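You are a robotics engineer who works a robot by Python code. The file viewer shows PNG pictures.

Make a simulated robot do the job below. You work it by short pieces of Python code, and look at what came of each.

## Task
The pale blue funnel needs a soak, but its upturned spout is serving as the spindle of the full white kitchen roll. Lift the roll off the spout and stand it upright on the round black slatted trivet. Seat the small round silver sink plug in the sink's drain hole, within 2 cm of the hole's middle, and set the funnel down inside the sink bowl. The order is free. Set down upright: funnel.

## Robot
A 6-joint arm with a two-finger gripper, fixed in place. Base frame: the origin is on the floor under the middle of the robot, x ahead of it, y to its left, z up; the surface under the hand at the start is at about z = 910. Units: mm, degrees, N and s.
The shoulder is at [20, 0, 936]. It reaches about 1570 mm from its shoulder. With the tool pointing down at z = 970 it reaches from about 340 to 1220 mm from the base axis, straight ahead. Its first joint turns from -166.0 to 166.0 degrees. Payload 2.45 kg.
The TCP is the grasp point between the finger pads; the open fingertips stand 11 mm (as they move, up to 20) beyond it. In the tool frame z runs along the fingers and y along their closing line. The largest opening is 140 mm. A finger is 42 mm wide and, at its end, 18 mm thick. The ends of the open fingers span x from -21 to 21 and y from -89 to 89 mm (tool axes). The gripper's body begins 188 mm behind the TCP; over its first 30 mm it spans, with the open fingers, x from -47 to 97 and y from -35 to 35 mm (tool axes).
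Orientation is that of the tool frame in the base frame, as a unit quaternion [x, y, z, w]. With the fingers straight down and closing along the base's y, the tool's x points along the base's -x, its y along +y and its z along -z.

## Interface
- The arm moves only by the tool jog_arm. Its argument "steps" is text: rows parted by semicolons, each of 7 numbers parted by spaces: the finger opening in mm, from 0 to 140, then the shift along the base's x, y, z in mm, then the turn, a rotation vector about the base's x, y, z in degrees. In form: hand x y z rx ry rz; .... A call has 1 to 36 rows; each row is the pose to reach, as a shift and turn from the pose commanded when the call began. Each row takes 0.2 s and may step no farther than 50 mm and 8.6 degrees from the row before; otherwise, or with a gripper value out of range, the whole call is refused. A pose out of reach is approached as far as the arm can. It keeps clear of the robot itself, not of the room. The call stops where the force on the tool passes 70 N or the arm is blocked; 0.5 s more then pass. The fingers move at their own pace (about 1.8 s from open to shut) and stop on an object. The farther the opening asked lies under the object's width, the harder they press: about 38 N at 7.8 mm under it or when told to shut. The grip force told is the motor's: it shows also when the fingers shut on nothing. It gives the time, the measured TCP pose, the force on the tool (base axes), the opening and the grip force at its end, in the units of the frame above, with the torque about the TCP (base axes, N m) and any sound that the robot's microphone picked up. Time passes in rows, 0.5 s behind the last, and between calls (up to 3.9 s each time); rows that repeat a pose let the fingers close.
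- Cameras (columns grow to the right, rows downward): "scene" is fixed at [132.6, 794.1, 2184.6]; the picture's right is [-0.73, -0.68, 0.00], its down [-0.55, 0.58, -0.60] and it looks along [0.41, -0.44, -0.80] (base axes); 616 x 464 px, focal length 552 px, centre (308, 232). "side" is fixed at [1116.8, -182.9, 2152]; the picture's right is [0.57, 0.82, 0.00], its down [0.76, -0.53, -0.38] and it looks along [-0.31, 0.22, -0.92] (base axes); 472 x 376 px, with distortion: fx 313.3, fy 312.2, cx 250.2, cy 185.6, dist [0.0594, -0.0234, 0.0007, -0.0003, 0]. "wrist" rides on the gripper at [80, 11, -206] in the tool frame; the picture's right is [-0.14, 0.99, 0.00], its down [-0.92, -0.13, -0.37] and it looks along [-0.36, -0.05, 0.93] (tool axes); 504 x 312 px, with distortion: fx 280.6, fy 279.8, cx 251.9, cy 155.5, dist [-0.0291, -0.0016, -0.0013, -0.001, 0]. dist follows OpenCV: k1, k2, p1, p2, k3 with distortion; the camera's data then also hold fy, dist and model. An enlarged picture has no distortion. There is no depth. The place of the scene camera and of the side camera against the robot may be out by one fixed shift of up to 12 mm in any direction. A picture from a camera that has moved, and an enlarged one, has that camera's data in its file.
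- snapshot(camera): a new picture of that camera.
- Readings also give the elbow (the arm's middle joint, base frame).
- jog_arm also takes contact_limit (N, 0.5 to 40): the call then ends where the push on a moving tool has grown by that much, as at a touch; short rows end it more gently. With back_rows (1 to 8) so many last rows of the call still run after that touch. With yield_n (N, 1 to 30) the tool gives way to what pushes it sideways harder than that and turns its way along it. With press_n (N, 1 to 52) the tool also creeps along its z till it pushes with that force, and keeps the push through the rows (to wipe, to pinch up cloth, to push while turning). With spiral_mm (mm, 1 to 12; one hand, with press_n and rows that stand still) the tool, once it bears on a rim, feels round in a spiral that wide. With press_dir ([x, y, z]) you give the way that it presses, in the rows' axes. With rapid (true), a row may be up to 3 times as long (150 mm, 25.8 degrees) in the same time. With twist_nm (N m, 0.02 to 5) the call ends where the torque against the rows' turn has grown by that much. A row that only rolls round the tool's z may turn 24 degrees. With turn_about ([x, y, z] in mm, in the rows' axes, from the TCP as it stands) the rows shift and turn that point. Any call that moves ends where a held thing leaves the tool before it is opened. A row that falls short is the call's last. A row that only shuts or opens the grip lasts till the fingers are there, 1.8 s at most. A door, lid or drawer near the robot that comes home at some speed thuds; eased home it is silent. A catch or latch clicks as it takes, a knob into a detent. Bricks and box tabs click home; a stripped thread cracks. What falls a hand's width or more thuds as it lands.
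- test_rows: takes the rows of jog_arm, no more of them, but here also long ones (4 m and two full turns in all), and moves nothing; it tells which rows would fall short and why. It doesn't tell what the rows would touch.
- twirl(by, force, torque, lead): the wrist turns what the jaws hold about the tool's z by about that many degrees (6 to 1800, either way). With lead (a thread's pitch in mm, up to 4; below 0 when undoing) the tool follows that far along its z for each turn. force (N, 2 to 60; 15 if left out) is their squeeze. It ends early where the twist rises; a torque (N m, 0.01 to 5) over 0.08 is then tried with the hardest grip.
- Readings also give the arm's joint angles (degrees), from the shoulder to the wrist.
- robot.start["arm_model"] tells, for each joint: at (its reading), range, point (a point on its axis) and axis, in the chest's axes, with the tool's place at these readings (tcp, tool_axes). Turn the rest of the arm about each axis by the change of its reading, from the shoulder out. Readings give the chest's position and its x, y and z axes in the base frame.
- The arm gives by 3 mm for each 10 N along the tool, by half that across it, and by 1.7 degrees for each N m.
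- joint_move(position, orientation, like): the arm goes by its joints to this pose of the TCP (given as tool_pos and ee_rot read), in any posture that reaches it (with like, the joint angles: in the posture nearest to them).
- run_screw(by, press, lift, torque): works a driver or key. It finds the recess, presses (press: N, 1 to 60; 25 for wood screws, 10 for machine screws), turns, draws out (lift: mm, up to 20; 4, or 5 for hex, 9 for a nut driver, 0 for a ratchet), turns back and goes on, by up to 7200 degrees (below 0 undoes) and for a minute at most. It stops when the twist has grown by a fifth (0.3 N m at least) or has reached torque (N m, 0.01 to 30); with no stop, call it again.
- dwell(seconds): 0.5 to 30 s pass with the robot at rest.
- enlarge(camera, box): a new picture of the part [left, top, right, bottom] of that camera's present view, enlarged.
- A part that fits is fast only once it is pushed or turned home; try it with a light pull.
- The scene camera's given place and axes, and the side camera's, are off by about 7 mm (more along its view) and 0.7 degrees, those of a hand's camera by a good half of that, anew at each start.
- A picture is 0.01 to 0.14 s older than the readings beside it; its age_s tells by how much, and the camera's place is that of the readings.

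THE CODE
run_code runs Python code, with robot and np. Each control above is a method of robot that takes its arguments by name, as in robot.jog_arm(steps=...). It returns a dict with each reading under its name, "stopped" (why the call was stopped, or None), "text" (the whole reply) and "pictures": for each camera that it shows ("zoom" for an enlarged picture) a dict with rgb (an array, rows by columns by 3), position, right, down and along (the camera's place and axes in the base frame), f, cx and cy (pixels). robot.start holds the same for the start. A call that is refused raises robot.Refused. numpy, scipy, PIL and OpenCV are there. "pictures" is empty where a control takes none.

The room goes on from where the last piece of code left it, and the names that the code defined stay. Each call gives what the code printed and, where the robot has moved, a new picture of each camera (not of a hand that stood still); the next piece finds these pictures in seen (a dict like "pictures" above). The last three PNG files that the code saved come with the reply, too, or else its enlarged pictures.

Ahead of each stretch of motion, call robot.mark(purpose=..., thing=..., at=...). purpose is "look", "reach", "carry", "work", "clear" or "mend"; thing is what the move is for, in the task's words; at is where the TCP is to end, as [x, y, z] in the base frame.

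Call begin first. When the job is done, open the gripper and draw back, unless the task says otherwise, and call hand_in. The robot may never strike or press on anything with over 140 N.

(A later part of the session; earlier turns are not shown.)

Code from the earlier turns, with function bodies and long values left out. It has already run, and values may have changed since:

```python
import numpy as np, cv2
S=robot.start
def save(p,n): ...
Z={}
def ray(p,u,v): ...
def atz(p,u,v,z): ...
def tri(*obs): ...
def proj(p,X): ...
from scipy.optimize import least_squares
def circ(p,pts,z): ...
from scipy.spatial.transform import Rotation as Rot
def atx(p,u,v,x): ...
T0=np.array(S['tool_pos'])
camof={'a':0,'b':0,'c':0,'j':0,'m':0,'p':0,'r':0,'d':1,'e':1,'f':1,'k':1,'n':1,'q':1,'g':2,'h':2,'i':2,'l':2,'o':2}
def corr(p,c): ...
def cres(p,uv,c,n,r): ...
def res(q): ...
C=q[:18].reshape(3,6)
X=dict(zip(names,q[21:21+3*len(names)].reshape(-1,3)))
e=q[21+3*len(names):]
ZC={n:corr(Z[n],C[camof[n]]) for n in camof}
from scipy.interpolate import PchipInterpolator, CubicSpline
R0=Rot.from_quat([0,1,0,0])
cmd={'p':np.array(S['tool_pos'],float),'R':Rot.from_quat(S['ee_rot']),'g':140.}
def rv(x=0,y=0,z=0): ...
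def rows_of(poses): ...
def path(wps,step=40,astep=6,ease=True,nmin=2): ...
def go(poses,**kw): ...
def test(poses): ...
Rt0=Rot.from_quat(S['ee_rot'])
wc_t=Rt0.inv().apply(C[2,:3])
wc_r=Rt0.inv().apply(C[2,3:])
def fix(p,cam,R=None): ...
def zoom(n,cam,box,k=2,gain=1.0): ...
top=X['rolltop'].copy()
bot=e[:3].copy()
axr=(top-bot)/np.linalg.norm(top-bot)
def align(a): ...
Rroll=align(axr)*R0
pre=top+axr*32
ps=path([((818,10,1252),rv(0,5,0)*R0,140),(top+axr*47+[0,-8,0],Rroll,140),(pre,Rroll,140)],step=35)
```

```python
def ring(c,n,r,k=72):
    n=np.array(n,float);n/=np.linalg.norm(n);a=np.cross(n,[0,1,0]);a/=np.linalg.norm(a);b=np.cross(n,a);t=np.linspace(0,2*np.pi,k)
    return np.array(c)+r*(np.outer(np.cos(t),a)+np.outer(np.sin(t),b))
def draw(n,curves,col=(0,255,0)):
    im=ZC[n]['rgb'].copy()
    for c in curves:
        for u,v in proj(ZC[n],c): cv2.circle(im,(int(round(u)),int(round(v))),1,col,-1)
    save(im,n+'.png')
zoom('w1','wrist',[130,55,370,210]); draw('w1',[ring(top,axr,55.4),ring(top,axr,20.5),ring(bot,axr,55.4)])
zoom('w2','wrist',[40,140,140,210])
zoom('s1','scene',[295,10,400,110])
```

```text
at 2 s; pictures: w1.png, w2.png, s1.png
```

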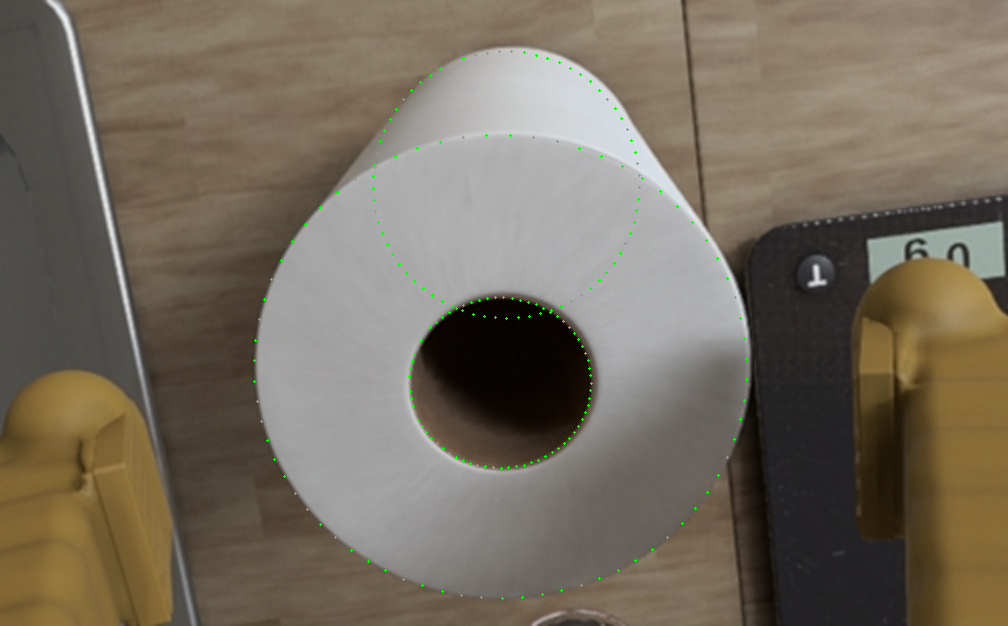

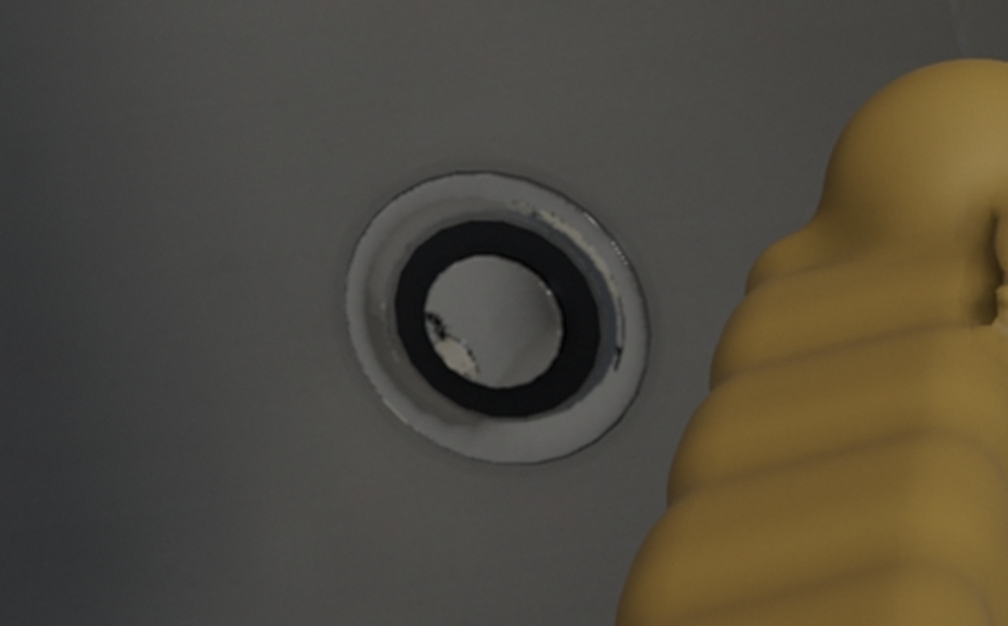

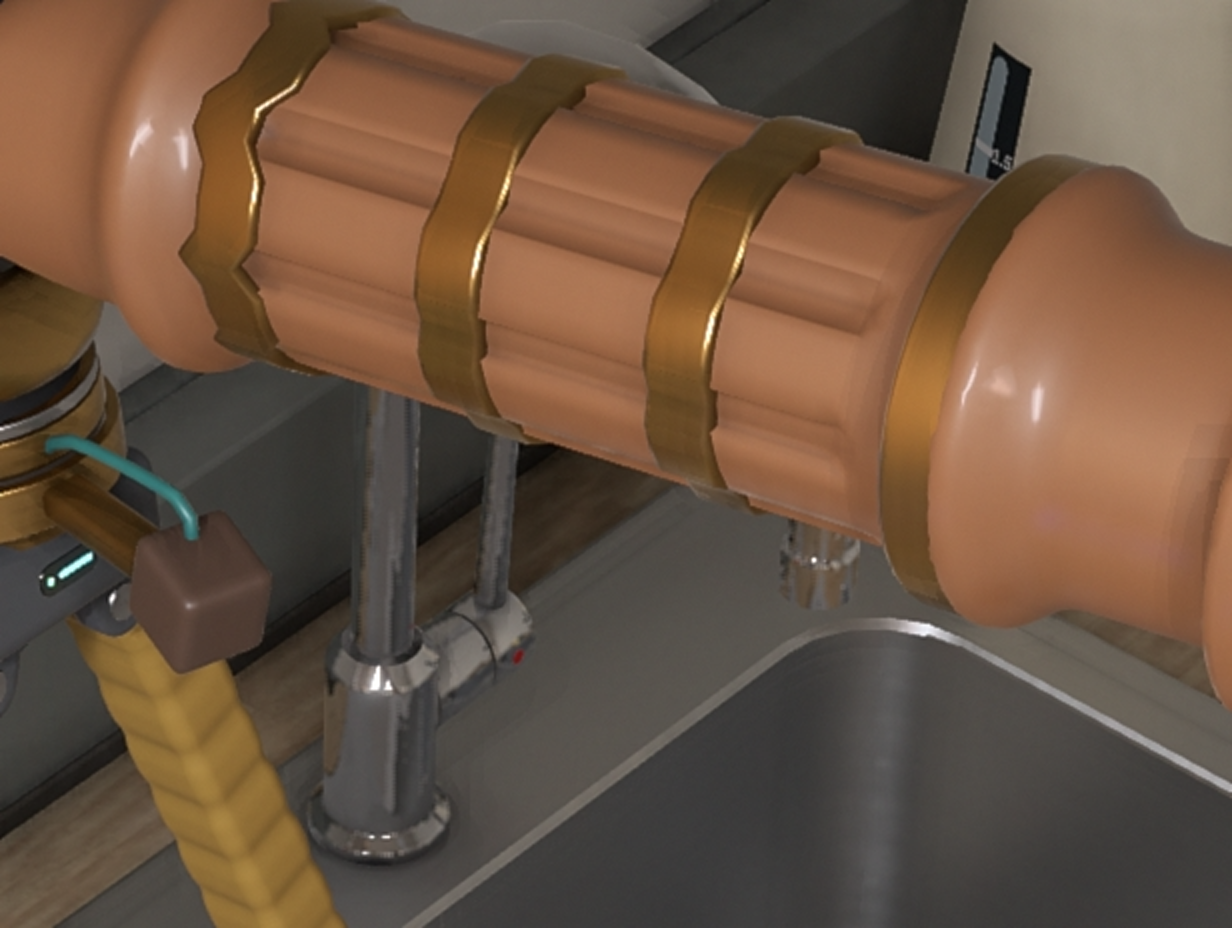

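```python
print('drain',tri((ZC['w2'],497,318),(ZC['b'],411.5,290.5),(ZC['e'],114.5,129.5)))
print('outlet',tri((ZC['s1'],817,590),(ZC['n'],150,90)))
gp=top-axr*43+[0,0.4,0]
ps=path([(gp,Rroll,140)],step=25)
ps+=[(gp,Rroll,115)]
r=go(ps)
```

```text
drain (array([ 935.1, -357.4,  740.1]), [1.4, 0.8, 0.8])
outlet (array([ 950.7, -355.7, 1115.1]), [0.4, 0.4])
7 rows | time: 4.8 | tool_pos: [826.9, 95.2, 1152.1] | ee_rot: [0.0, 0.997, 0.006, -0.08] | force: [0.6, -0.3, 3.2] | ft_torque: [0.01, 0.01, -0.06] | opening: 116.3 | grasp_force: 4.3 | joint angles: [-6.1, 23.1, 0.0, 81.6, 1.7, 84.3, 5.8] | elbow: [335.3, 33.0, 1561.0] | joints allow a turn about the tool's z of: [160.0, -170.0] | chest position: [-0.4, 0.3, 935.4] | chest axes: [[1.0, -0.0002, -0.0001], [0.0002, 1.0, 0.0], [0.0001, 0.0, 1.0]]
cmd [ 826.81   95.82 1150.38] err [ 0.09 -0.62  1.72]
at 5 s; pictures: scene, wrist, side
```

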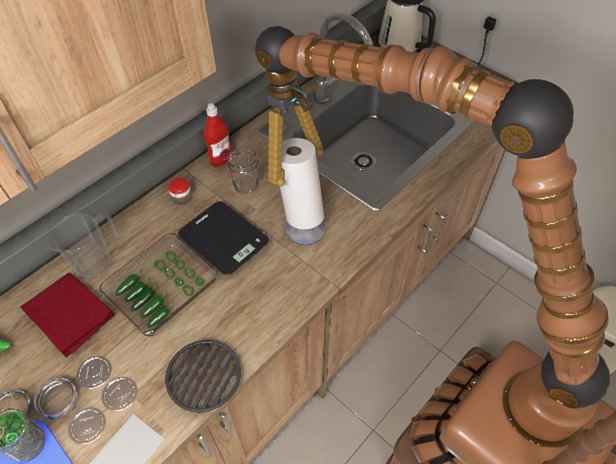

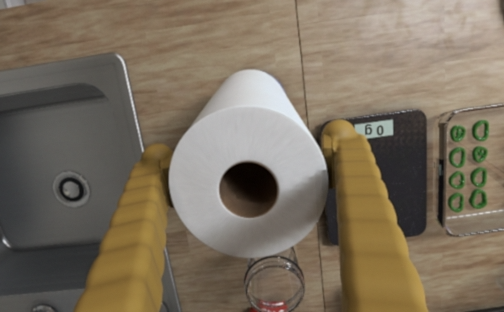

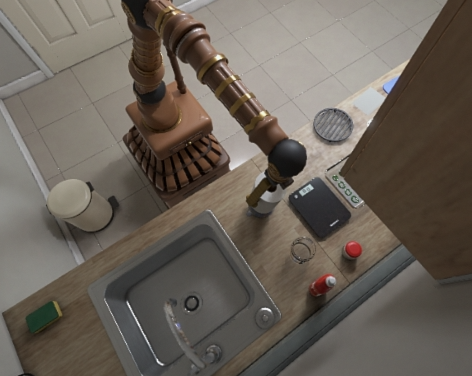

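```python
r=go([(gp,Rroll,110)])
print(r['grasp_force'])
Lb=np.linalg.norm(gp-bot)
if r['grasp_force']>12:
    b0=gp-axr*Lb
    ps=[]
    full=(Rroll*R0.inv()).as_rotvec()
    for h,fr in [(5,.97),(15,.86),(30,.68),(50,.46),(72,.25),(95,.1),(115,.02),(128,0),(135,0)]:
        Rr=Rot.from_rotvec(full*fr); b=b0+[0,0,h]+(1-fr)*np.array([-1,0.5,0])
        ps.append((b+Rr.apply([0,0,Lb]),Rr*R0,110))
    robot.mark(purpose='carry',thing='white kitchen roll',at=[667.6,591.9,923+Lb])
    r=go(ps)
    zoom('s2','scene',[250,90,360,255])
```

```text
1 rows | time: 5.9 | tool_pos: [825.6, 94.7, 1152.1] | ee_rot: [0.001, 0.997, 0.006, -0.08] | force: [1.1, 1.1, 3.2] | mean force: [0.68, -0.15, 4.21] | ft_torque: [0.1, -0.05, 0.01] | opening: 111.4 | grasp_force: 7.8 | joint angles: [-6.1, 23.0, 0.0, 81.6, 1.7, 84.3, 5.9] | elbow: [337.1, 34.6, 1559.9] | joints allow a turn about the tool's z of: [160.0, -170.0] | chest position: [-0.4, 0.3, 935.4] | chest axes: [[1.0, -0.0002, -0.0001], [0.0002, 1.0, 0.0], [0.0001, 0.0, 1.0]]
cmd [ 826.81   95.82 1150.38] err [-1.21 -1.12  1.72]
7.8
at 6 s; pictures: scene, wrist, side
```

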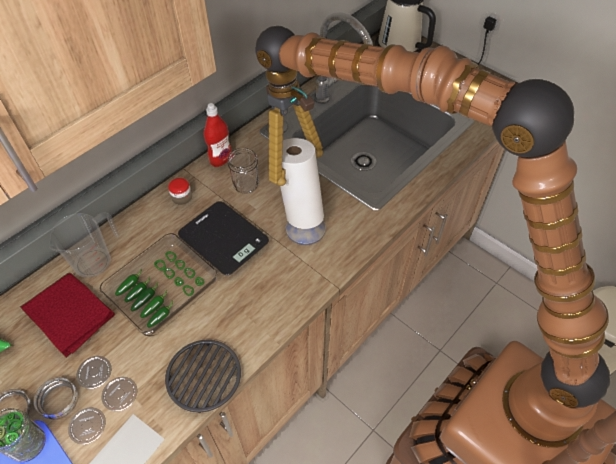

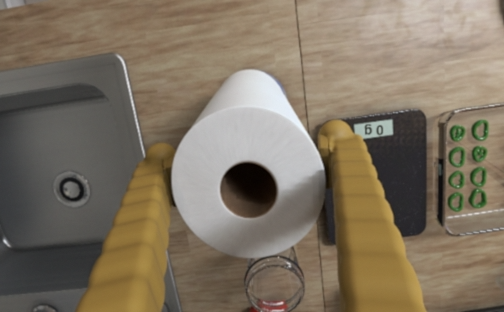

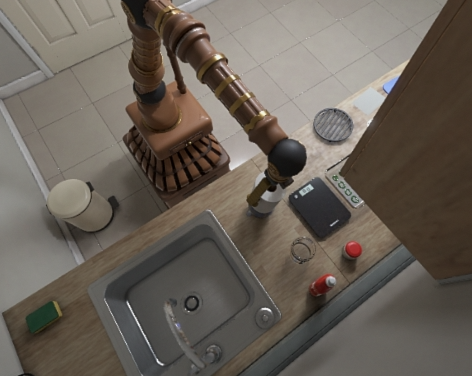

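```python
zoom('w1','wrist',[120,60,380,265]); draw('w1',[ring(top,axr,55.4),ring(top,axr,20.5),ring(bot,axr,55.4)])
zoom('s2','scene',[255,105,345,200])
```

```text
at 6 s; pictures: w1.png, s2.png
```

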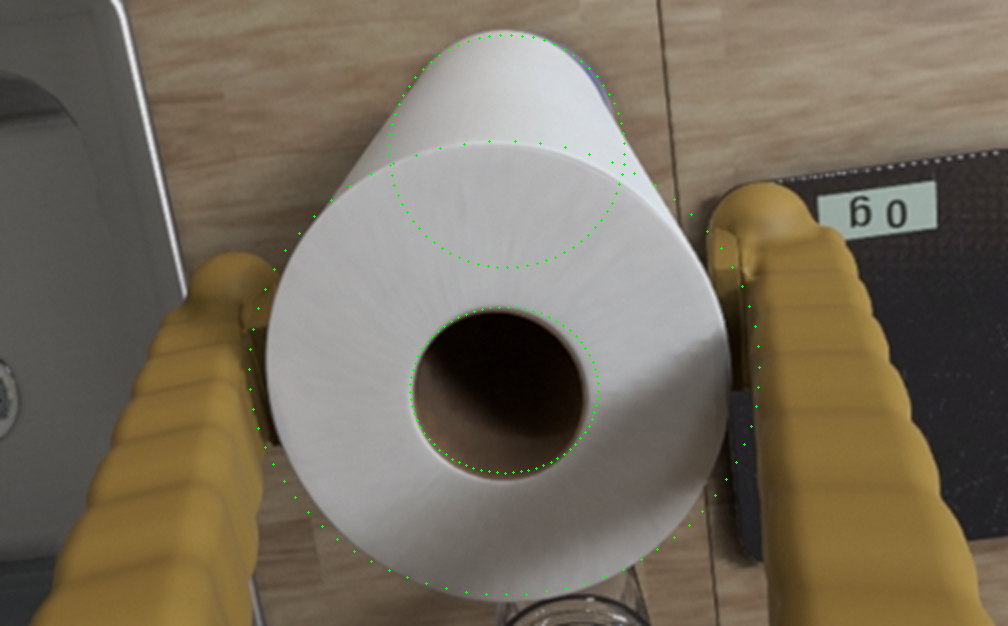

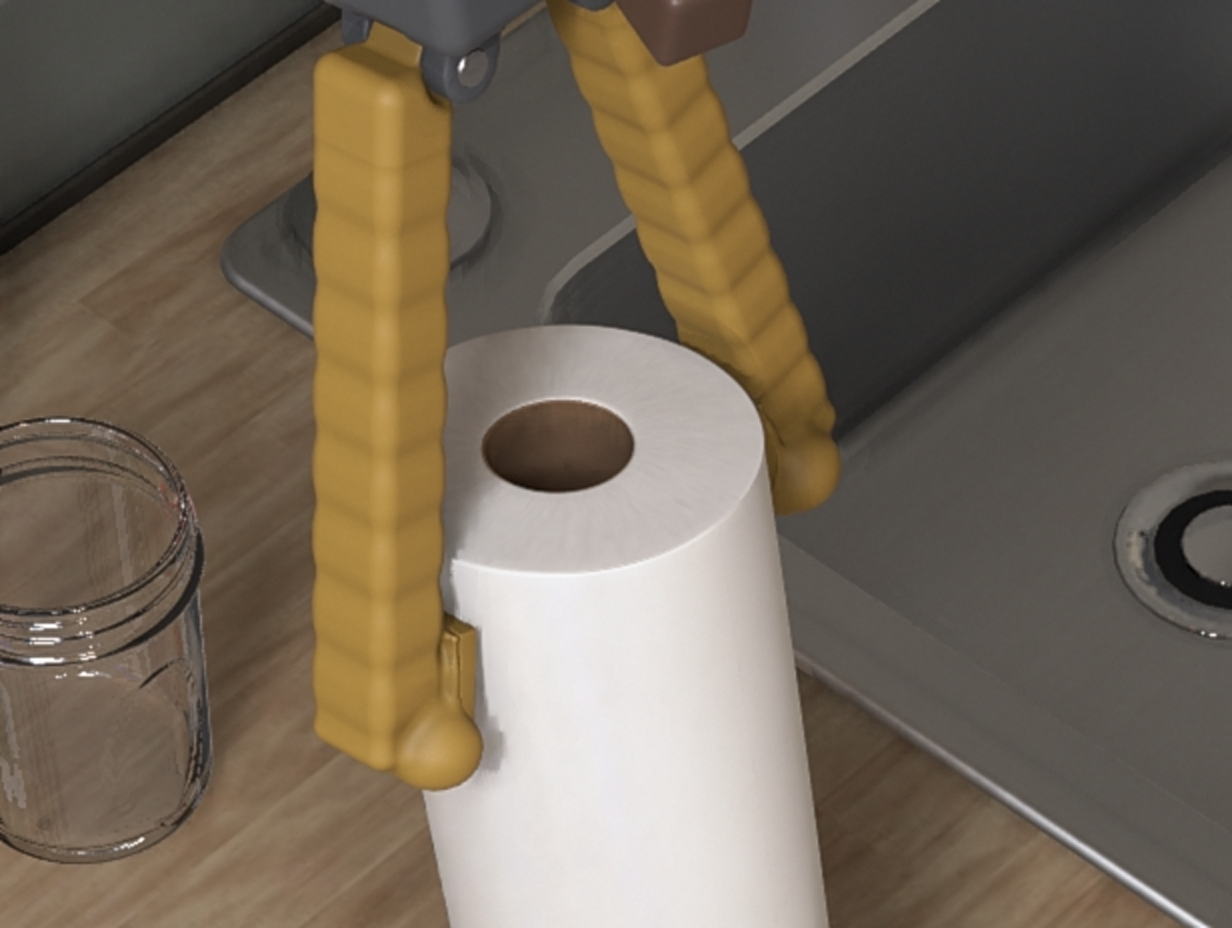

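```python
b0=gp-axr*Lb
ps=[]
full=(Rroll*R0.inv()).as_rotvec()
for h,fr in [(5,.97),(15,.86),(30,.68),(50,.46),(72,.25),(95,.1),(115,.02),(128,0),(135,0)]:
    Rr=Rot.from_rotvec(full*fr); b=b0+[0,0,h]+(1-fr)*np.array([-1,0.5,0])
    ps.append((b+Rr.apply([0,0,Lb]),Rr*R0,110))
robot.mark(purpose='carry',thing='white kitchen roll',at=[667.6,591.9,923+Lb])
r=go(ps)
zoom('s2','scene',[240,70,360,255]); zoom('w1','wrist',[120,40,380,265]); zoom('d1','side',[225,150,315,230])
```

```text
9 rows | time: 8.1 | tool_pos: [795.7, 98.2, 1288.5] | ee_rot: [0.001, 1.0, 0.0, -0.001] | force: [-0.2, -0.2, -1.9] | ft_torque: [0.03, 0.0, 0.05] | opening: 111.4 | grasp_force: 7.2 | joint angles: [-7.3, 15.2, 0.0, 78.9, 0.0, 86.0, 7.4] | elbow: [248.4, 30.1, 1600.6] | joints allow a turn about the tool's z of: [160.0, -180.0] | chest position: [-0.4, 0.3, 935.4] | chest axes: [[1.0, -0.0002, -0.0001], [0.0002, 1.0, 0.0], [0.0001, 0.0, 1.0]]
cmd [ 795.32   98.47 1287.89] err [ 0.38 -0.27  0.61]
at 8 s; pictures: scene, wrist, side, s2.png, w1.png, d1.png
```

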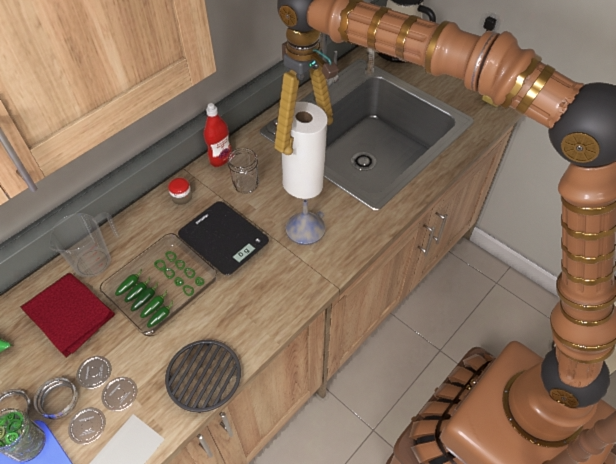

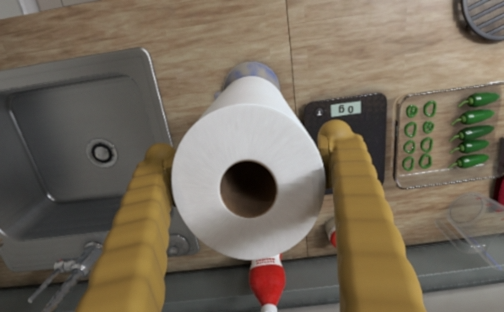

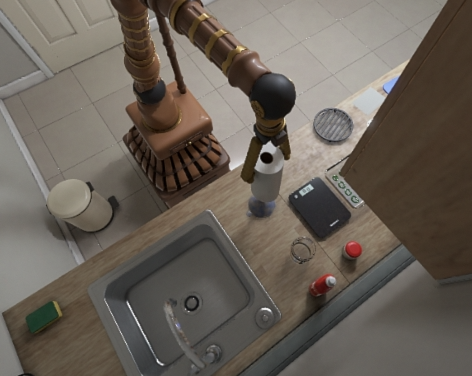

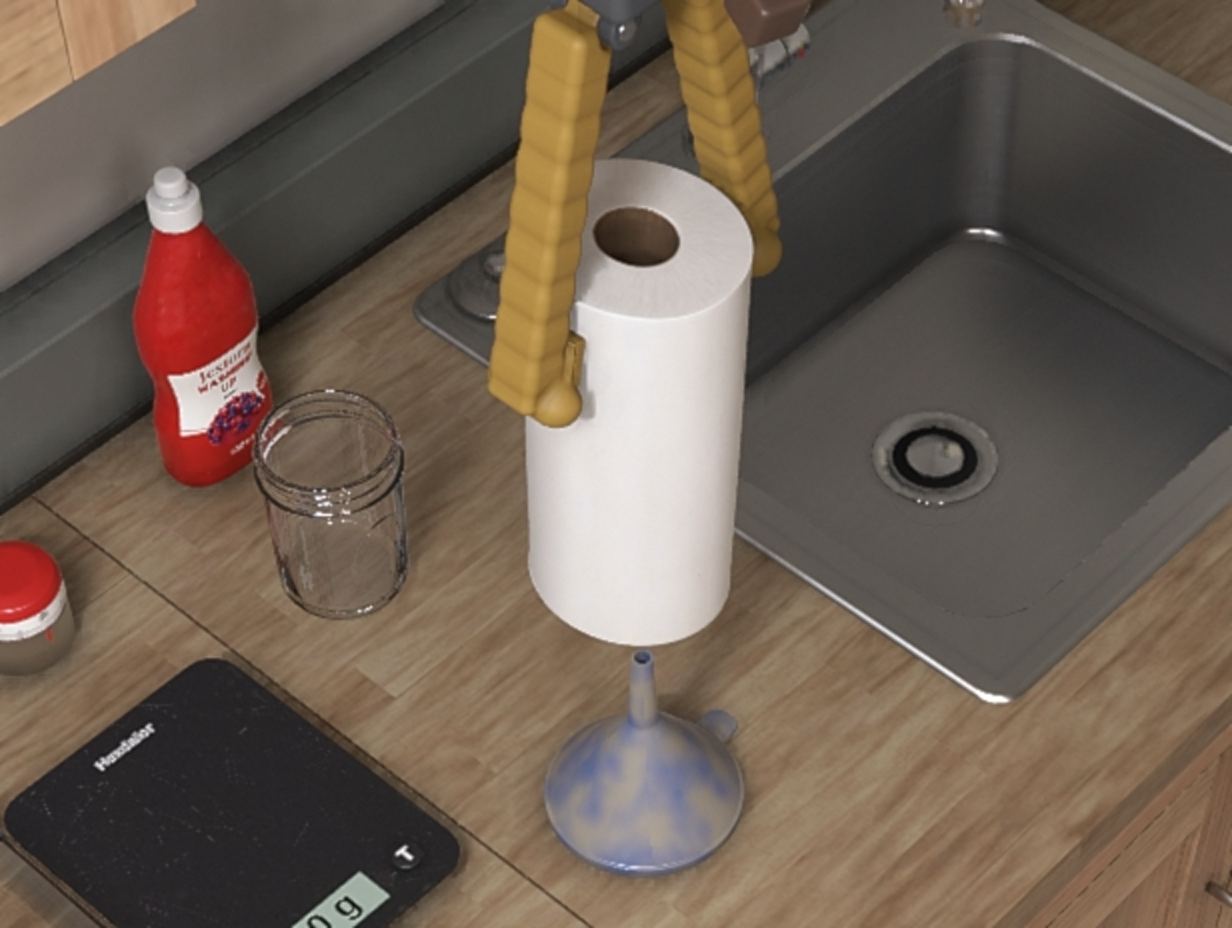

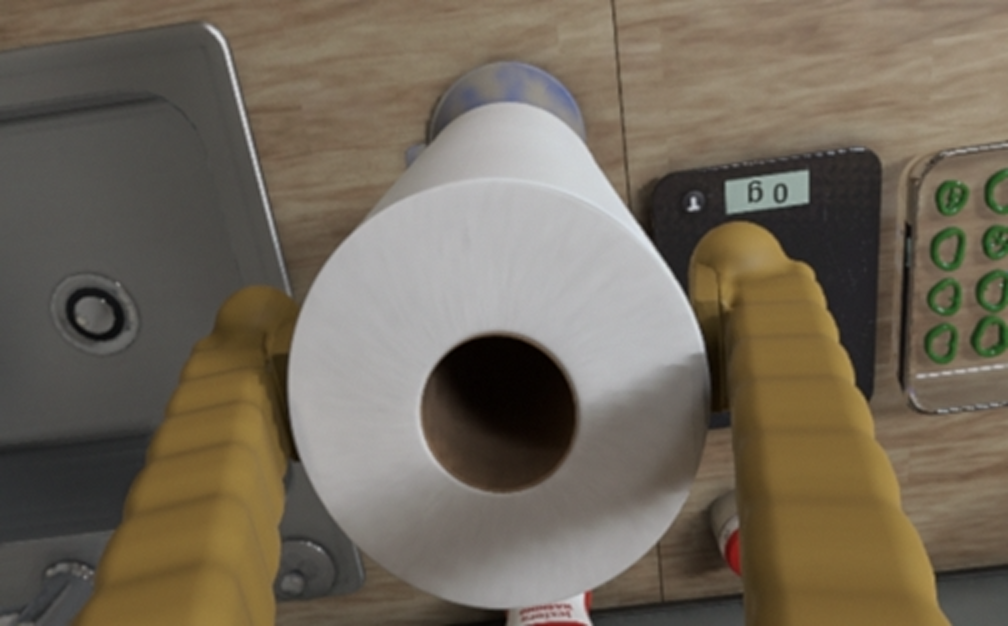

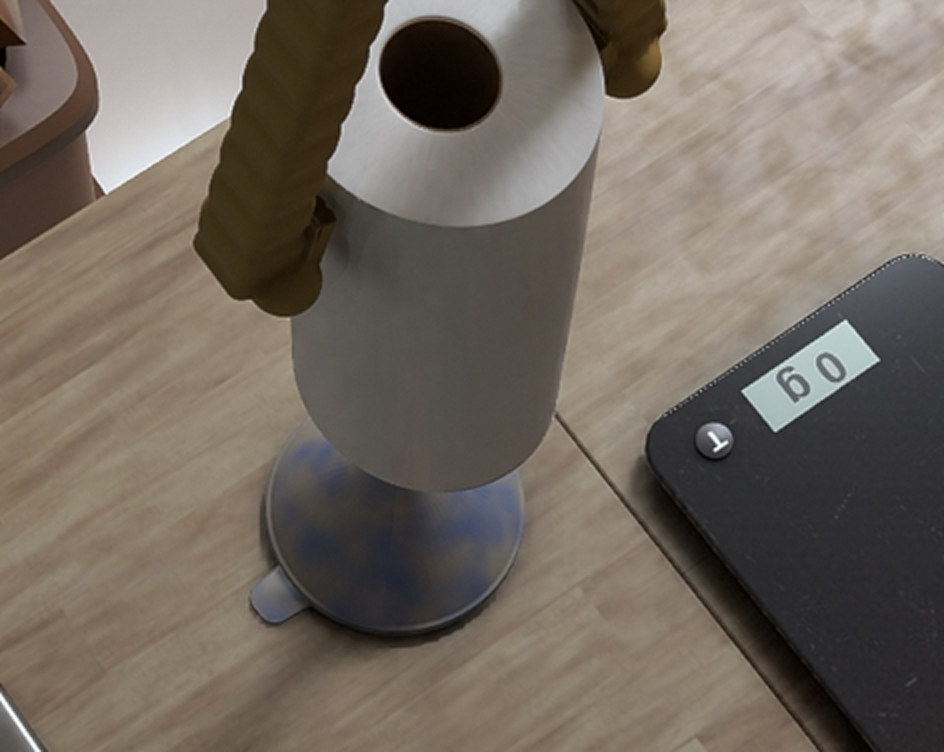

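```python
tp=np.array(r['tool_pos'])
t1=tri((ZC['s2'],637,236),(ZC['w1'],499,412),(ZC['d1'],440,75)); print('top',t1,t1[0]-tp)
obs=[('s2',[(529,570),(560,620),(630,644),(700,630),(730,590)]),('d1',[(296,385),(330,445),(385,482),(450,491),(520,465),(555,415)]),('w1',[(440,133),(470,109),(505,102),(545,110),(580,135)])]
def f(b):
    a=t1[0]-b[:3]; a/=np.linalg.norm(a)
    return np.concatenate([cres(ZC[n],uv,b[:3],a,b[3]) for n,uv in obs])
s_=least_squares(f,[795,98,1100,55]); print(s_.x,s_.x[:3]-tp,np.abs(s_.fun).max(),np.linalg.norm(t1[0]-s_.x[:3]))
o,d=ray(ZC['s2'],642,657); t=((np.array([795,98.5])-o[:2])@d[:2])/(d[:2]@d[:2]); print('spout tip',o+d*t)
o,d=ray(ZC['s2'],643,718); t=((np.array([795,98.5])-o[:2])@d[:2])/(d[:2]@d[:2]); print('spout base',o+d*t)
print('trivet',circ(ZC['c'],[(141,250),(320,83),(459,220),(285,388),(190,135),(415,330)],923),circ(ZC['f'],[(137,175),(215,107),(322,195),(240,265)],923))
```

```text
top (array([ 794.9,   97.6, 1331.5]), [0.6, 1.2, 0.7]) [-0.8 -0.6 43. ]
[ 800.72  100.06 1104.8    53.35] [   5.02    1.86 -183.7 ] 2.7517694246102664 226.793101068205
spout tip [ 794.68   98.2  1034.3 ]
spout base [794.53  98.06 981.52]
trivet (array([669.3, 589.2,  90.1]), np.float64(0.8)) (array([667.1, 592.3,  90.6]), np.float64(0.5))
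at 8 s; pictures: none, as the robot has not moved
```

```python
Rt=rv(-0.5,1.2,0)*R0
tv=np.array([668,591,0.])
ps=path([((765,215,1286),rv(-0.2,0.4,0)*R0,110),((690,510,1215),Rt,110),((668.5,589,1150),Rt,110),((668.5,591,1122),Rt,110)],step=42)
for p,R,g in ps: print(p,end=' ')
r=go(ps)
if not r['stopped']:
    ps=[(np.array([668.5,591,z]),Rt,110) for z in (1118,1115,1112,1110,1108,1106,1104,1102,1100)]
    r=go(ps,contact_limit=3)
zoom('s2','scene',[130,250,280,430]); zoom('d1','side',[290,70,380,160])
```

```text
[ 791.73  112.18 1287.86] [ 784.57  139.6  1287.61] [ 774.37  178.78 1286.9 ] [ 764.24  217.96 1285.91] [ 754.24  257.1  1283.3 ] [ 744.4   296.05 1278.28] [ 734.69  334.7  1271.18] [ 725.08  373.   1262.22] [ 715.54  410.87 1251.56] [ 706.04  448.26 1239.28] [ 696.54  485.1  1225.43] [ 686.96  521.22 1209.87] [ 677.34  555.46 1190.59] [ 669.52  583.96 1163.35] [ 668.5   590.45 1136.16] [ 668.5  591.  1122. ] 16 rows | time: 11.8 | tool_pos: [668.8, 593.1, 1123.5] | ee_rot: [0.002, 1.0, -0.005, -0.008] | force: [0.4, 0.1, -1.4] | ft_torque: [0.02, -0.01, 0.03] | opening: 111.4 | grasp_force: 7.1 | joint angles: [-42.3, 25.2, 0.0, 80.8, 0.3, 75.0, 42.4] | elbow: [273.9, 231.6, 1548.0] | joints allow a turn about the tool's z of: [130.0, -210.0] | chest position: [-0.4, 0.4, 935.4] | chest axes: [[1.0, -0.0002, -0.0001], [0.0002, 1.0, -0.0001], [0.0001, 0.0001, 1.0]]
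cmd [ 668.5  591.  1122. ] err [0.3 2.1 1.5]
9 rows | time: 13.2 | tool_pos: [667.2, 591.3, 1114.3] | ee_rot: [0.002, 1.0, -0.004, -0.009] | force: [-0.2, 1.1, -0.9] | ft_torque: [0.02, 0.01, -0.01] | opening: 111.4 | grasp_force: 6.8 | joint angles: [-42.3, 25.4, 0.0, 81.5, 0.3, 74.2, 42.3] | elbow: [273.3, 232.3, 1546.8] | joints allow a turn about the tool's z of: [130.0, -210.0] | chest position: [-0.4, 0.4, 935.4] | chest axes: [[1.0, -0.0002, -0.0001], [0.0002, 1.0, -0.0001], [0.0001, 0.0001, 1.0]] | stopped in row 4: the force on the tool changed by as much as was asked; the commanded pose now lies on the row's line, as far along as the tool got
cmd [ 667.2  591.3 1114.3] err [0. 0. 0.]
at 13 s; pictures: scene, wrist, side, s2.png, d1.png
```

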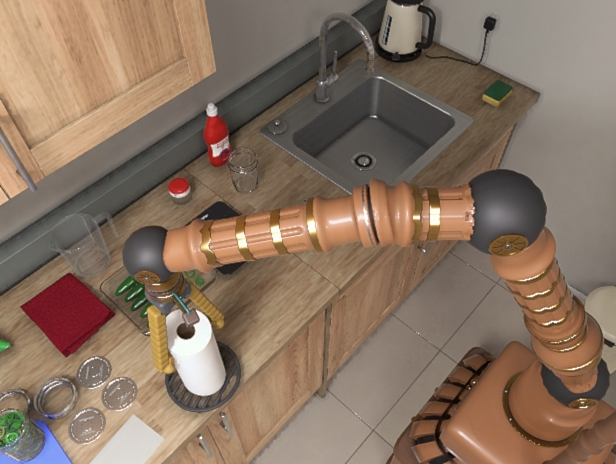

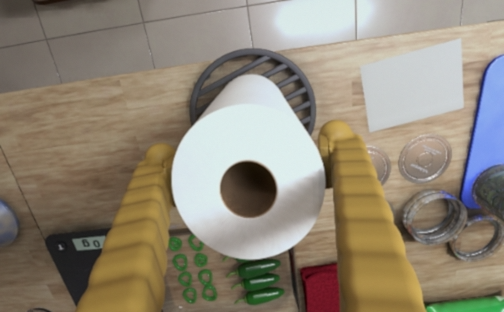

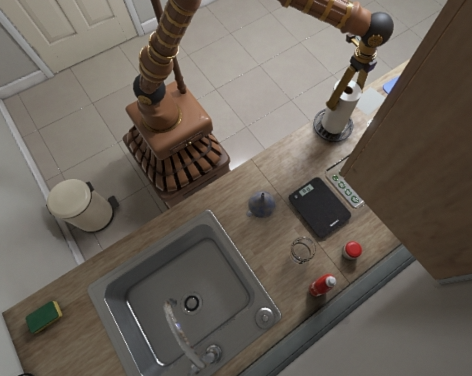

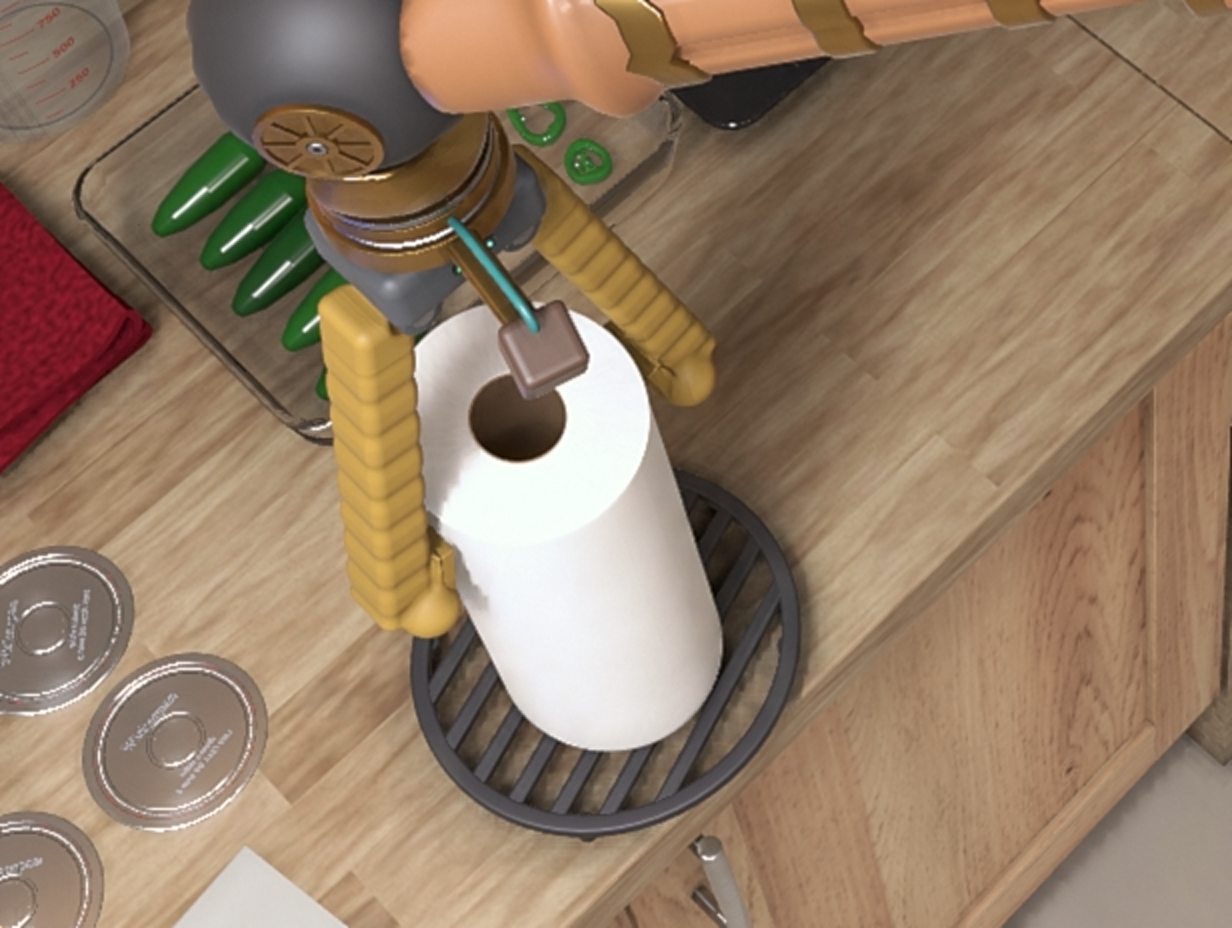

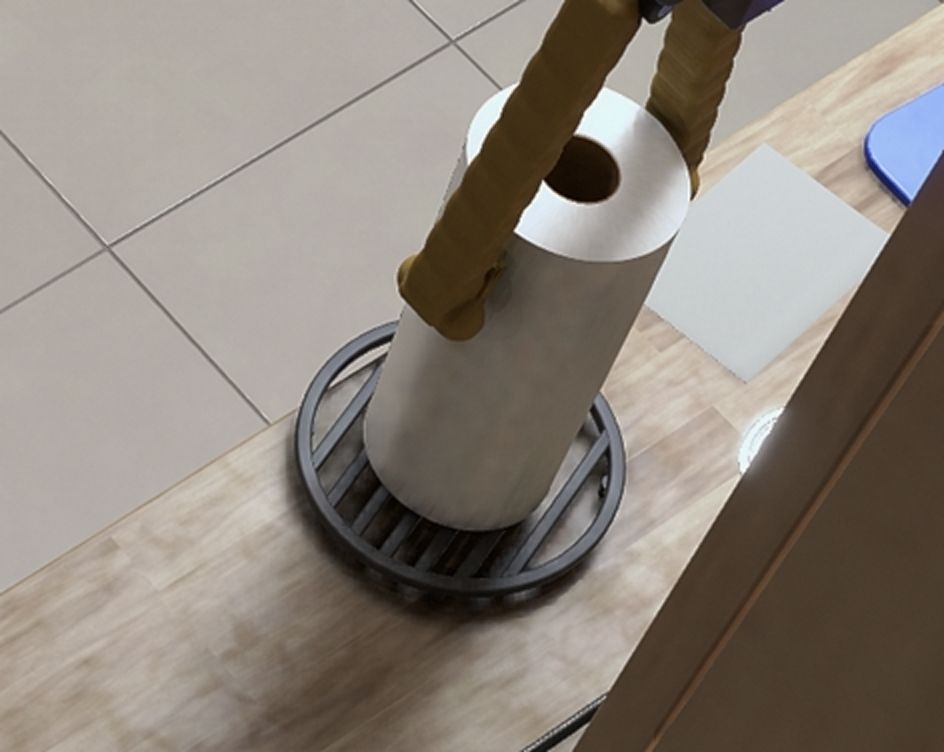

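```python
fs=ZC['s2']
print('roll foot',circ(fs,[(513,700),(550,738),(610,750),(680,727),(715,685),(722,645)],927),circ(ZC['d1'],[(364,430),(378,480),(420,517),(475,531),(530,517)],927))
zoom('d2','side',[232,180,292,228]); zoom('d3','side',[80,200,290,376]); zoom('s3','scene',[255,55,480,215])
def rect(x0,x1,y0,y1,z,k=30):
    t=np.linspace(0,1,k)[:,None]; c=np.array([[x0,y0,z],[x1,y0,z],[x1,y1,z],[x0,y1,z],[x0,y0,z]],float)
    return np.vstack([c[i]+(c[i+1]-c[i])*t for i in range(4)])
cur=[rect(725,1095,-575,-140,913),rect(755,1070,-545,-170,740),ring([830,-245,740],[0,0,1],57.5),ring([935,-357.5,740],[0,0,1],45)]
draw('d3',cur);draw('s3',cur)
draw('d2',[ring([794.7,98.3,1034.3],[0,0,1],5.7,12),ring([794.7,98.3,912],[0,0,1],57.5)])
```

```text
roll foot (array([663.4, 588.7,  50.3]), np.float64(1.1)) (array([665.7, 596.2,  55.8]), np.float64(0.2))
at 13 s; pictures: d3.png, s3.png, d2.png
```

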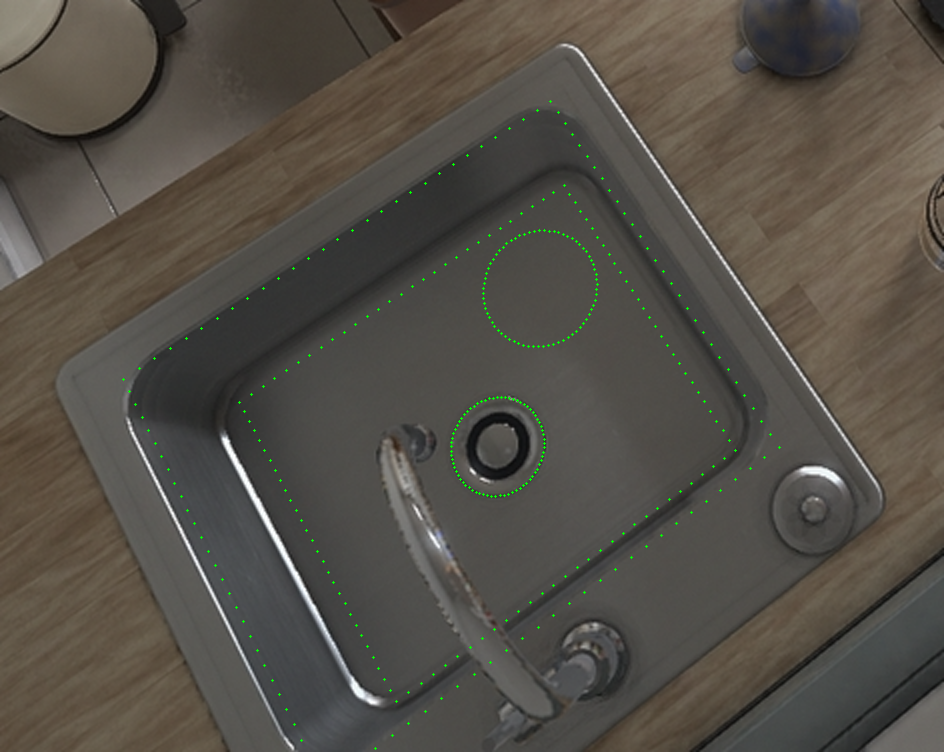

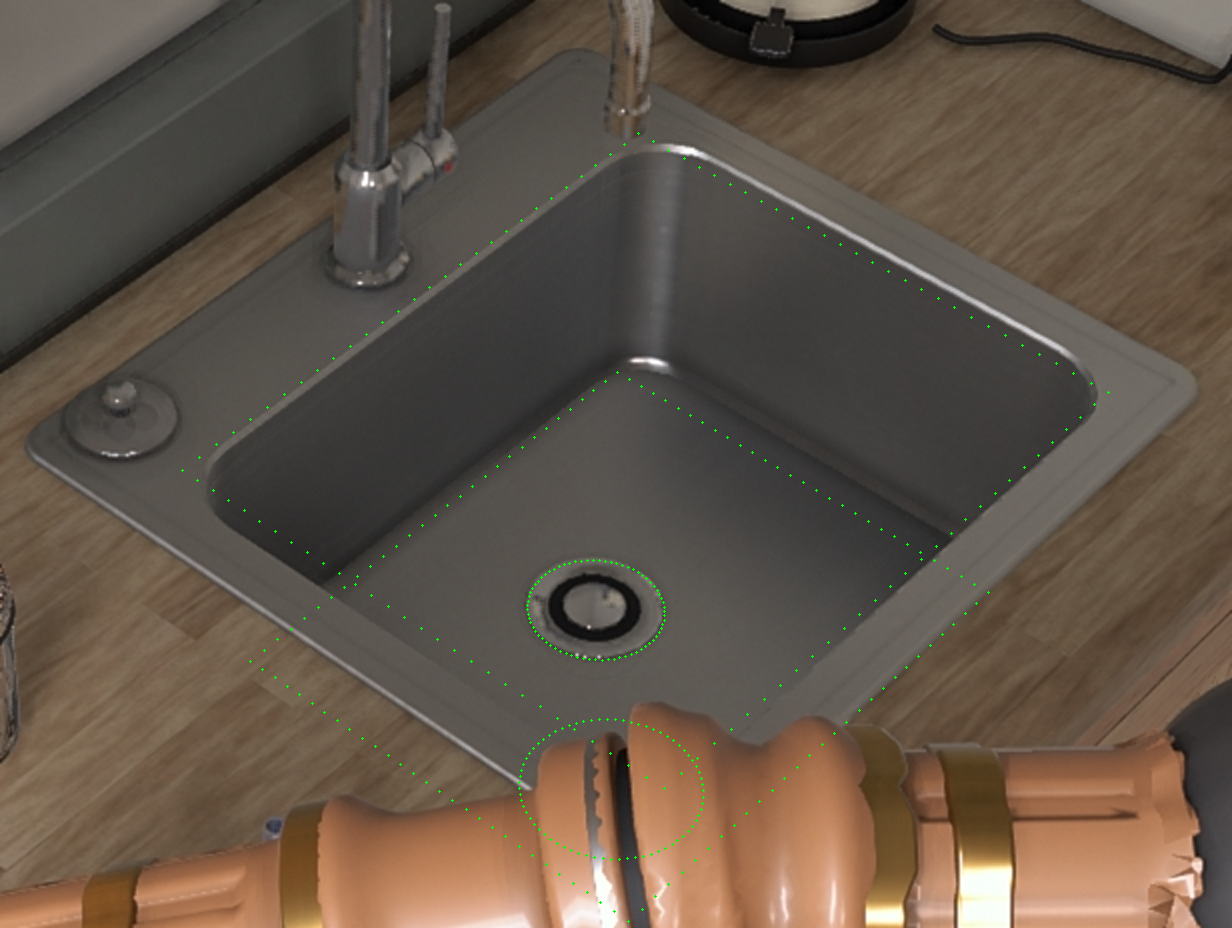

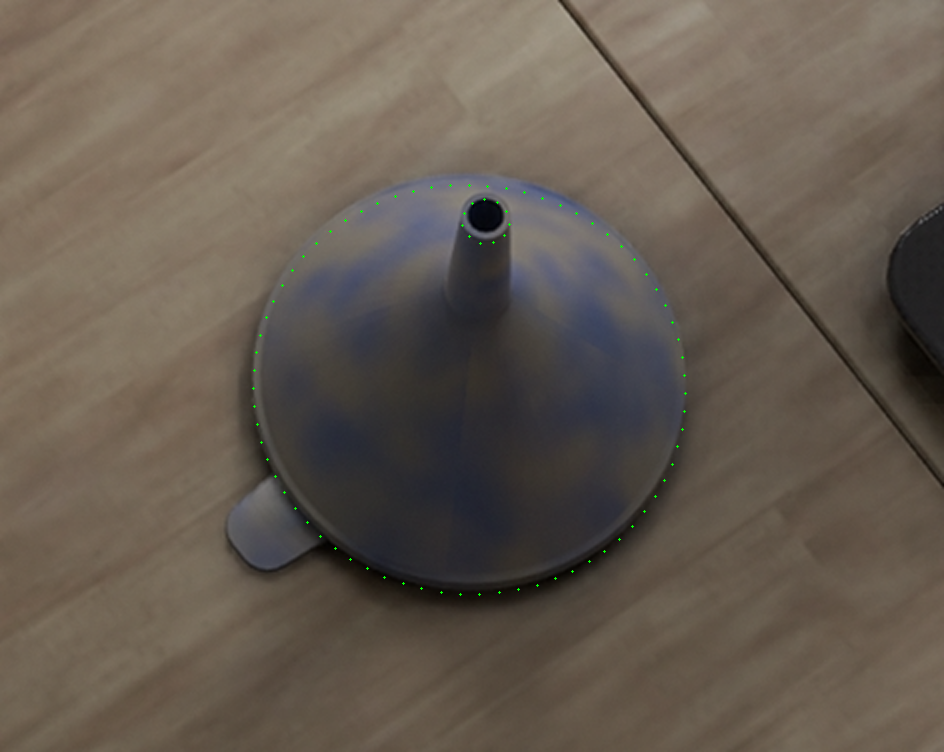

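```python
sp=tri((ZC['d2'],485,214),(ZC['s3'],273,827)); print(sp); sp=sp[0]
p0=np.array([667.4,591.3,1112.5])
robot.mark(purpose='clear',thing='white kitchen roll',at=[668,588,1188])
r=go([(p0,Rt,110),(p0,Rt,140)]+[(np.array([667.4+0.02*h,591.3,1112.5+h]),Rt,140) for h in (10,32,58,76)])
```

```text
(array([ 793.7,   99.6, 1035. ]), [0.6, 0.6])
6 rows | time: 15.5 | tool_pos: [670.3, 591.3, 1187.3] | ee_rot: [-0.003, 1.0, -0.005, -0.009] | force: [0.0, -0.6, 0.6] | ft_torque: [0.01, 0.02, -0.02] | opening: 139.8 | grasp_force: 0.0 | joint angles: [-42.2, 24.6, 0.0, 75.0, 0.3, 81.5, 41.8] | elbow: [265.2, 222.5, 1554.8] | joints allow a turn about the tool's z of: [130.0, -210.0] | chest position: [-0.4, 0.4, 935.4] | chest axes: [[1.0, -0.0002, -0.0001], [0.0002, 1.0, -0.0001], [0.0001, 0.0001, 1.0]]
cmd [ 668.92  591.3  1188.5 ] err [ 1.38  0.   -1.2 ]
at 15 s; pictures: scene, wrist, side
```

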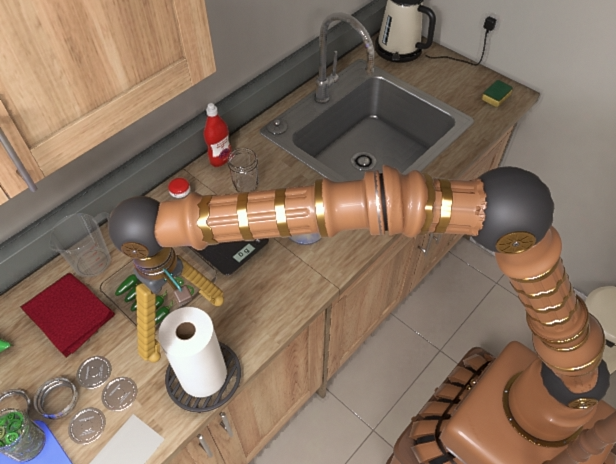

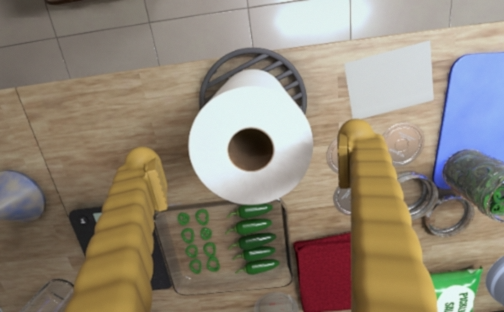

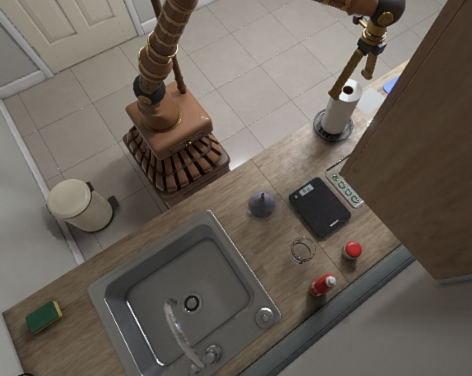

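```python
robot.mark(purpose='reach',thing='pale blue funnel',at=[794,99,1013])
ps=path([((700,470,1192),rv(-0.3,0.8,0)*R0,138),((778,170,1125),R0,60),((794,101,1078),R0,46),((794,99.3,1062),R0,46)],step=45)
r=go(ps)
zoom('w1','wrist',[170,70,330,210]); draw('w1',[ring(sp,[0,0,1],5.7,12),ring([794.5,98.8,912],[0,0,1],57.5)])
zoom('s2','scene',[150,290,260,420])
```

```text
15 rows | time: 18.9 | tool_pos: [795.6, 100.3, 1061.9] | ee_rot: [-0.002, 1.0, -0.001, -0.002] | force: [0.3, 0.1, -0.7] | ft_torque: [-0.04, 0.0, -0.01] | opening: 46.3 | grasp_force: 0.0 | joint angles: [-7.4, 18.6, 0.0, 97.9, -0.1, 63.7, 7.2] | elbow: [287.8, 35.1, 1585.6] | joints allow a turn about the tool's z of: [160.0, -180.0] | chest position: [-0.4, 0.4, 935.4] | chest axes: [[1.0, -0.0002, -0.0001], [0.0002, 1.0, -0.0001], [0.0001, 0.0001, 1.0]]
cmd [ 794.    99.3 1062. ] err [ 1.6  1.  -0.1]
at 19 s; pictures: scene, wrist, side, w1.png, s2.png
```

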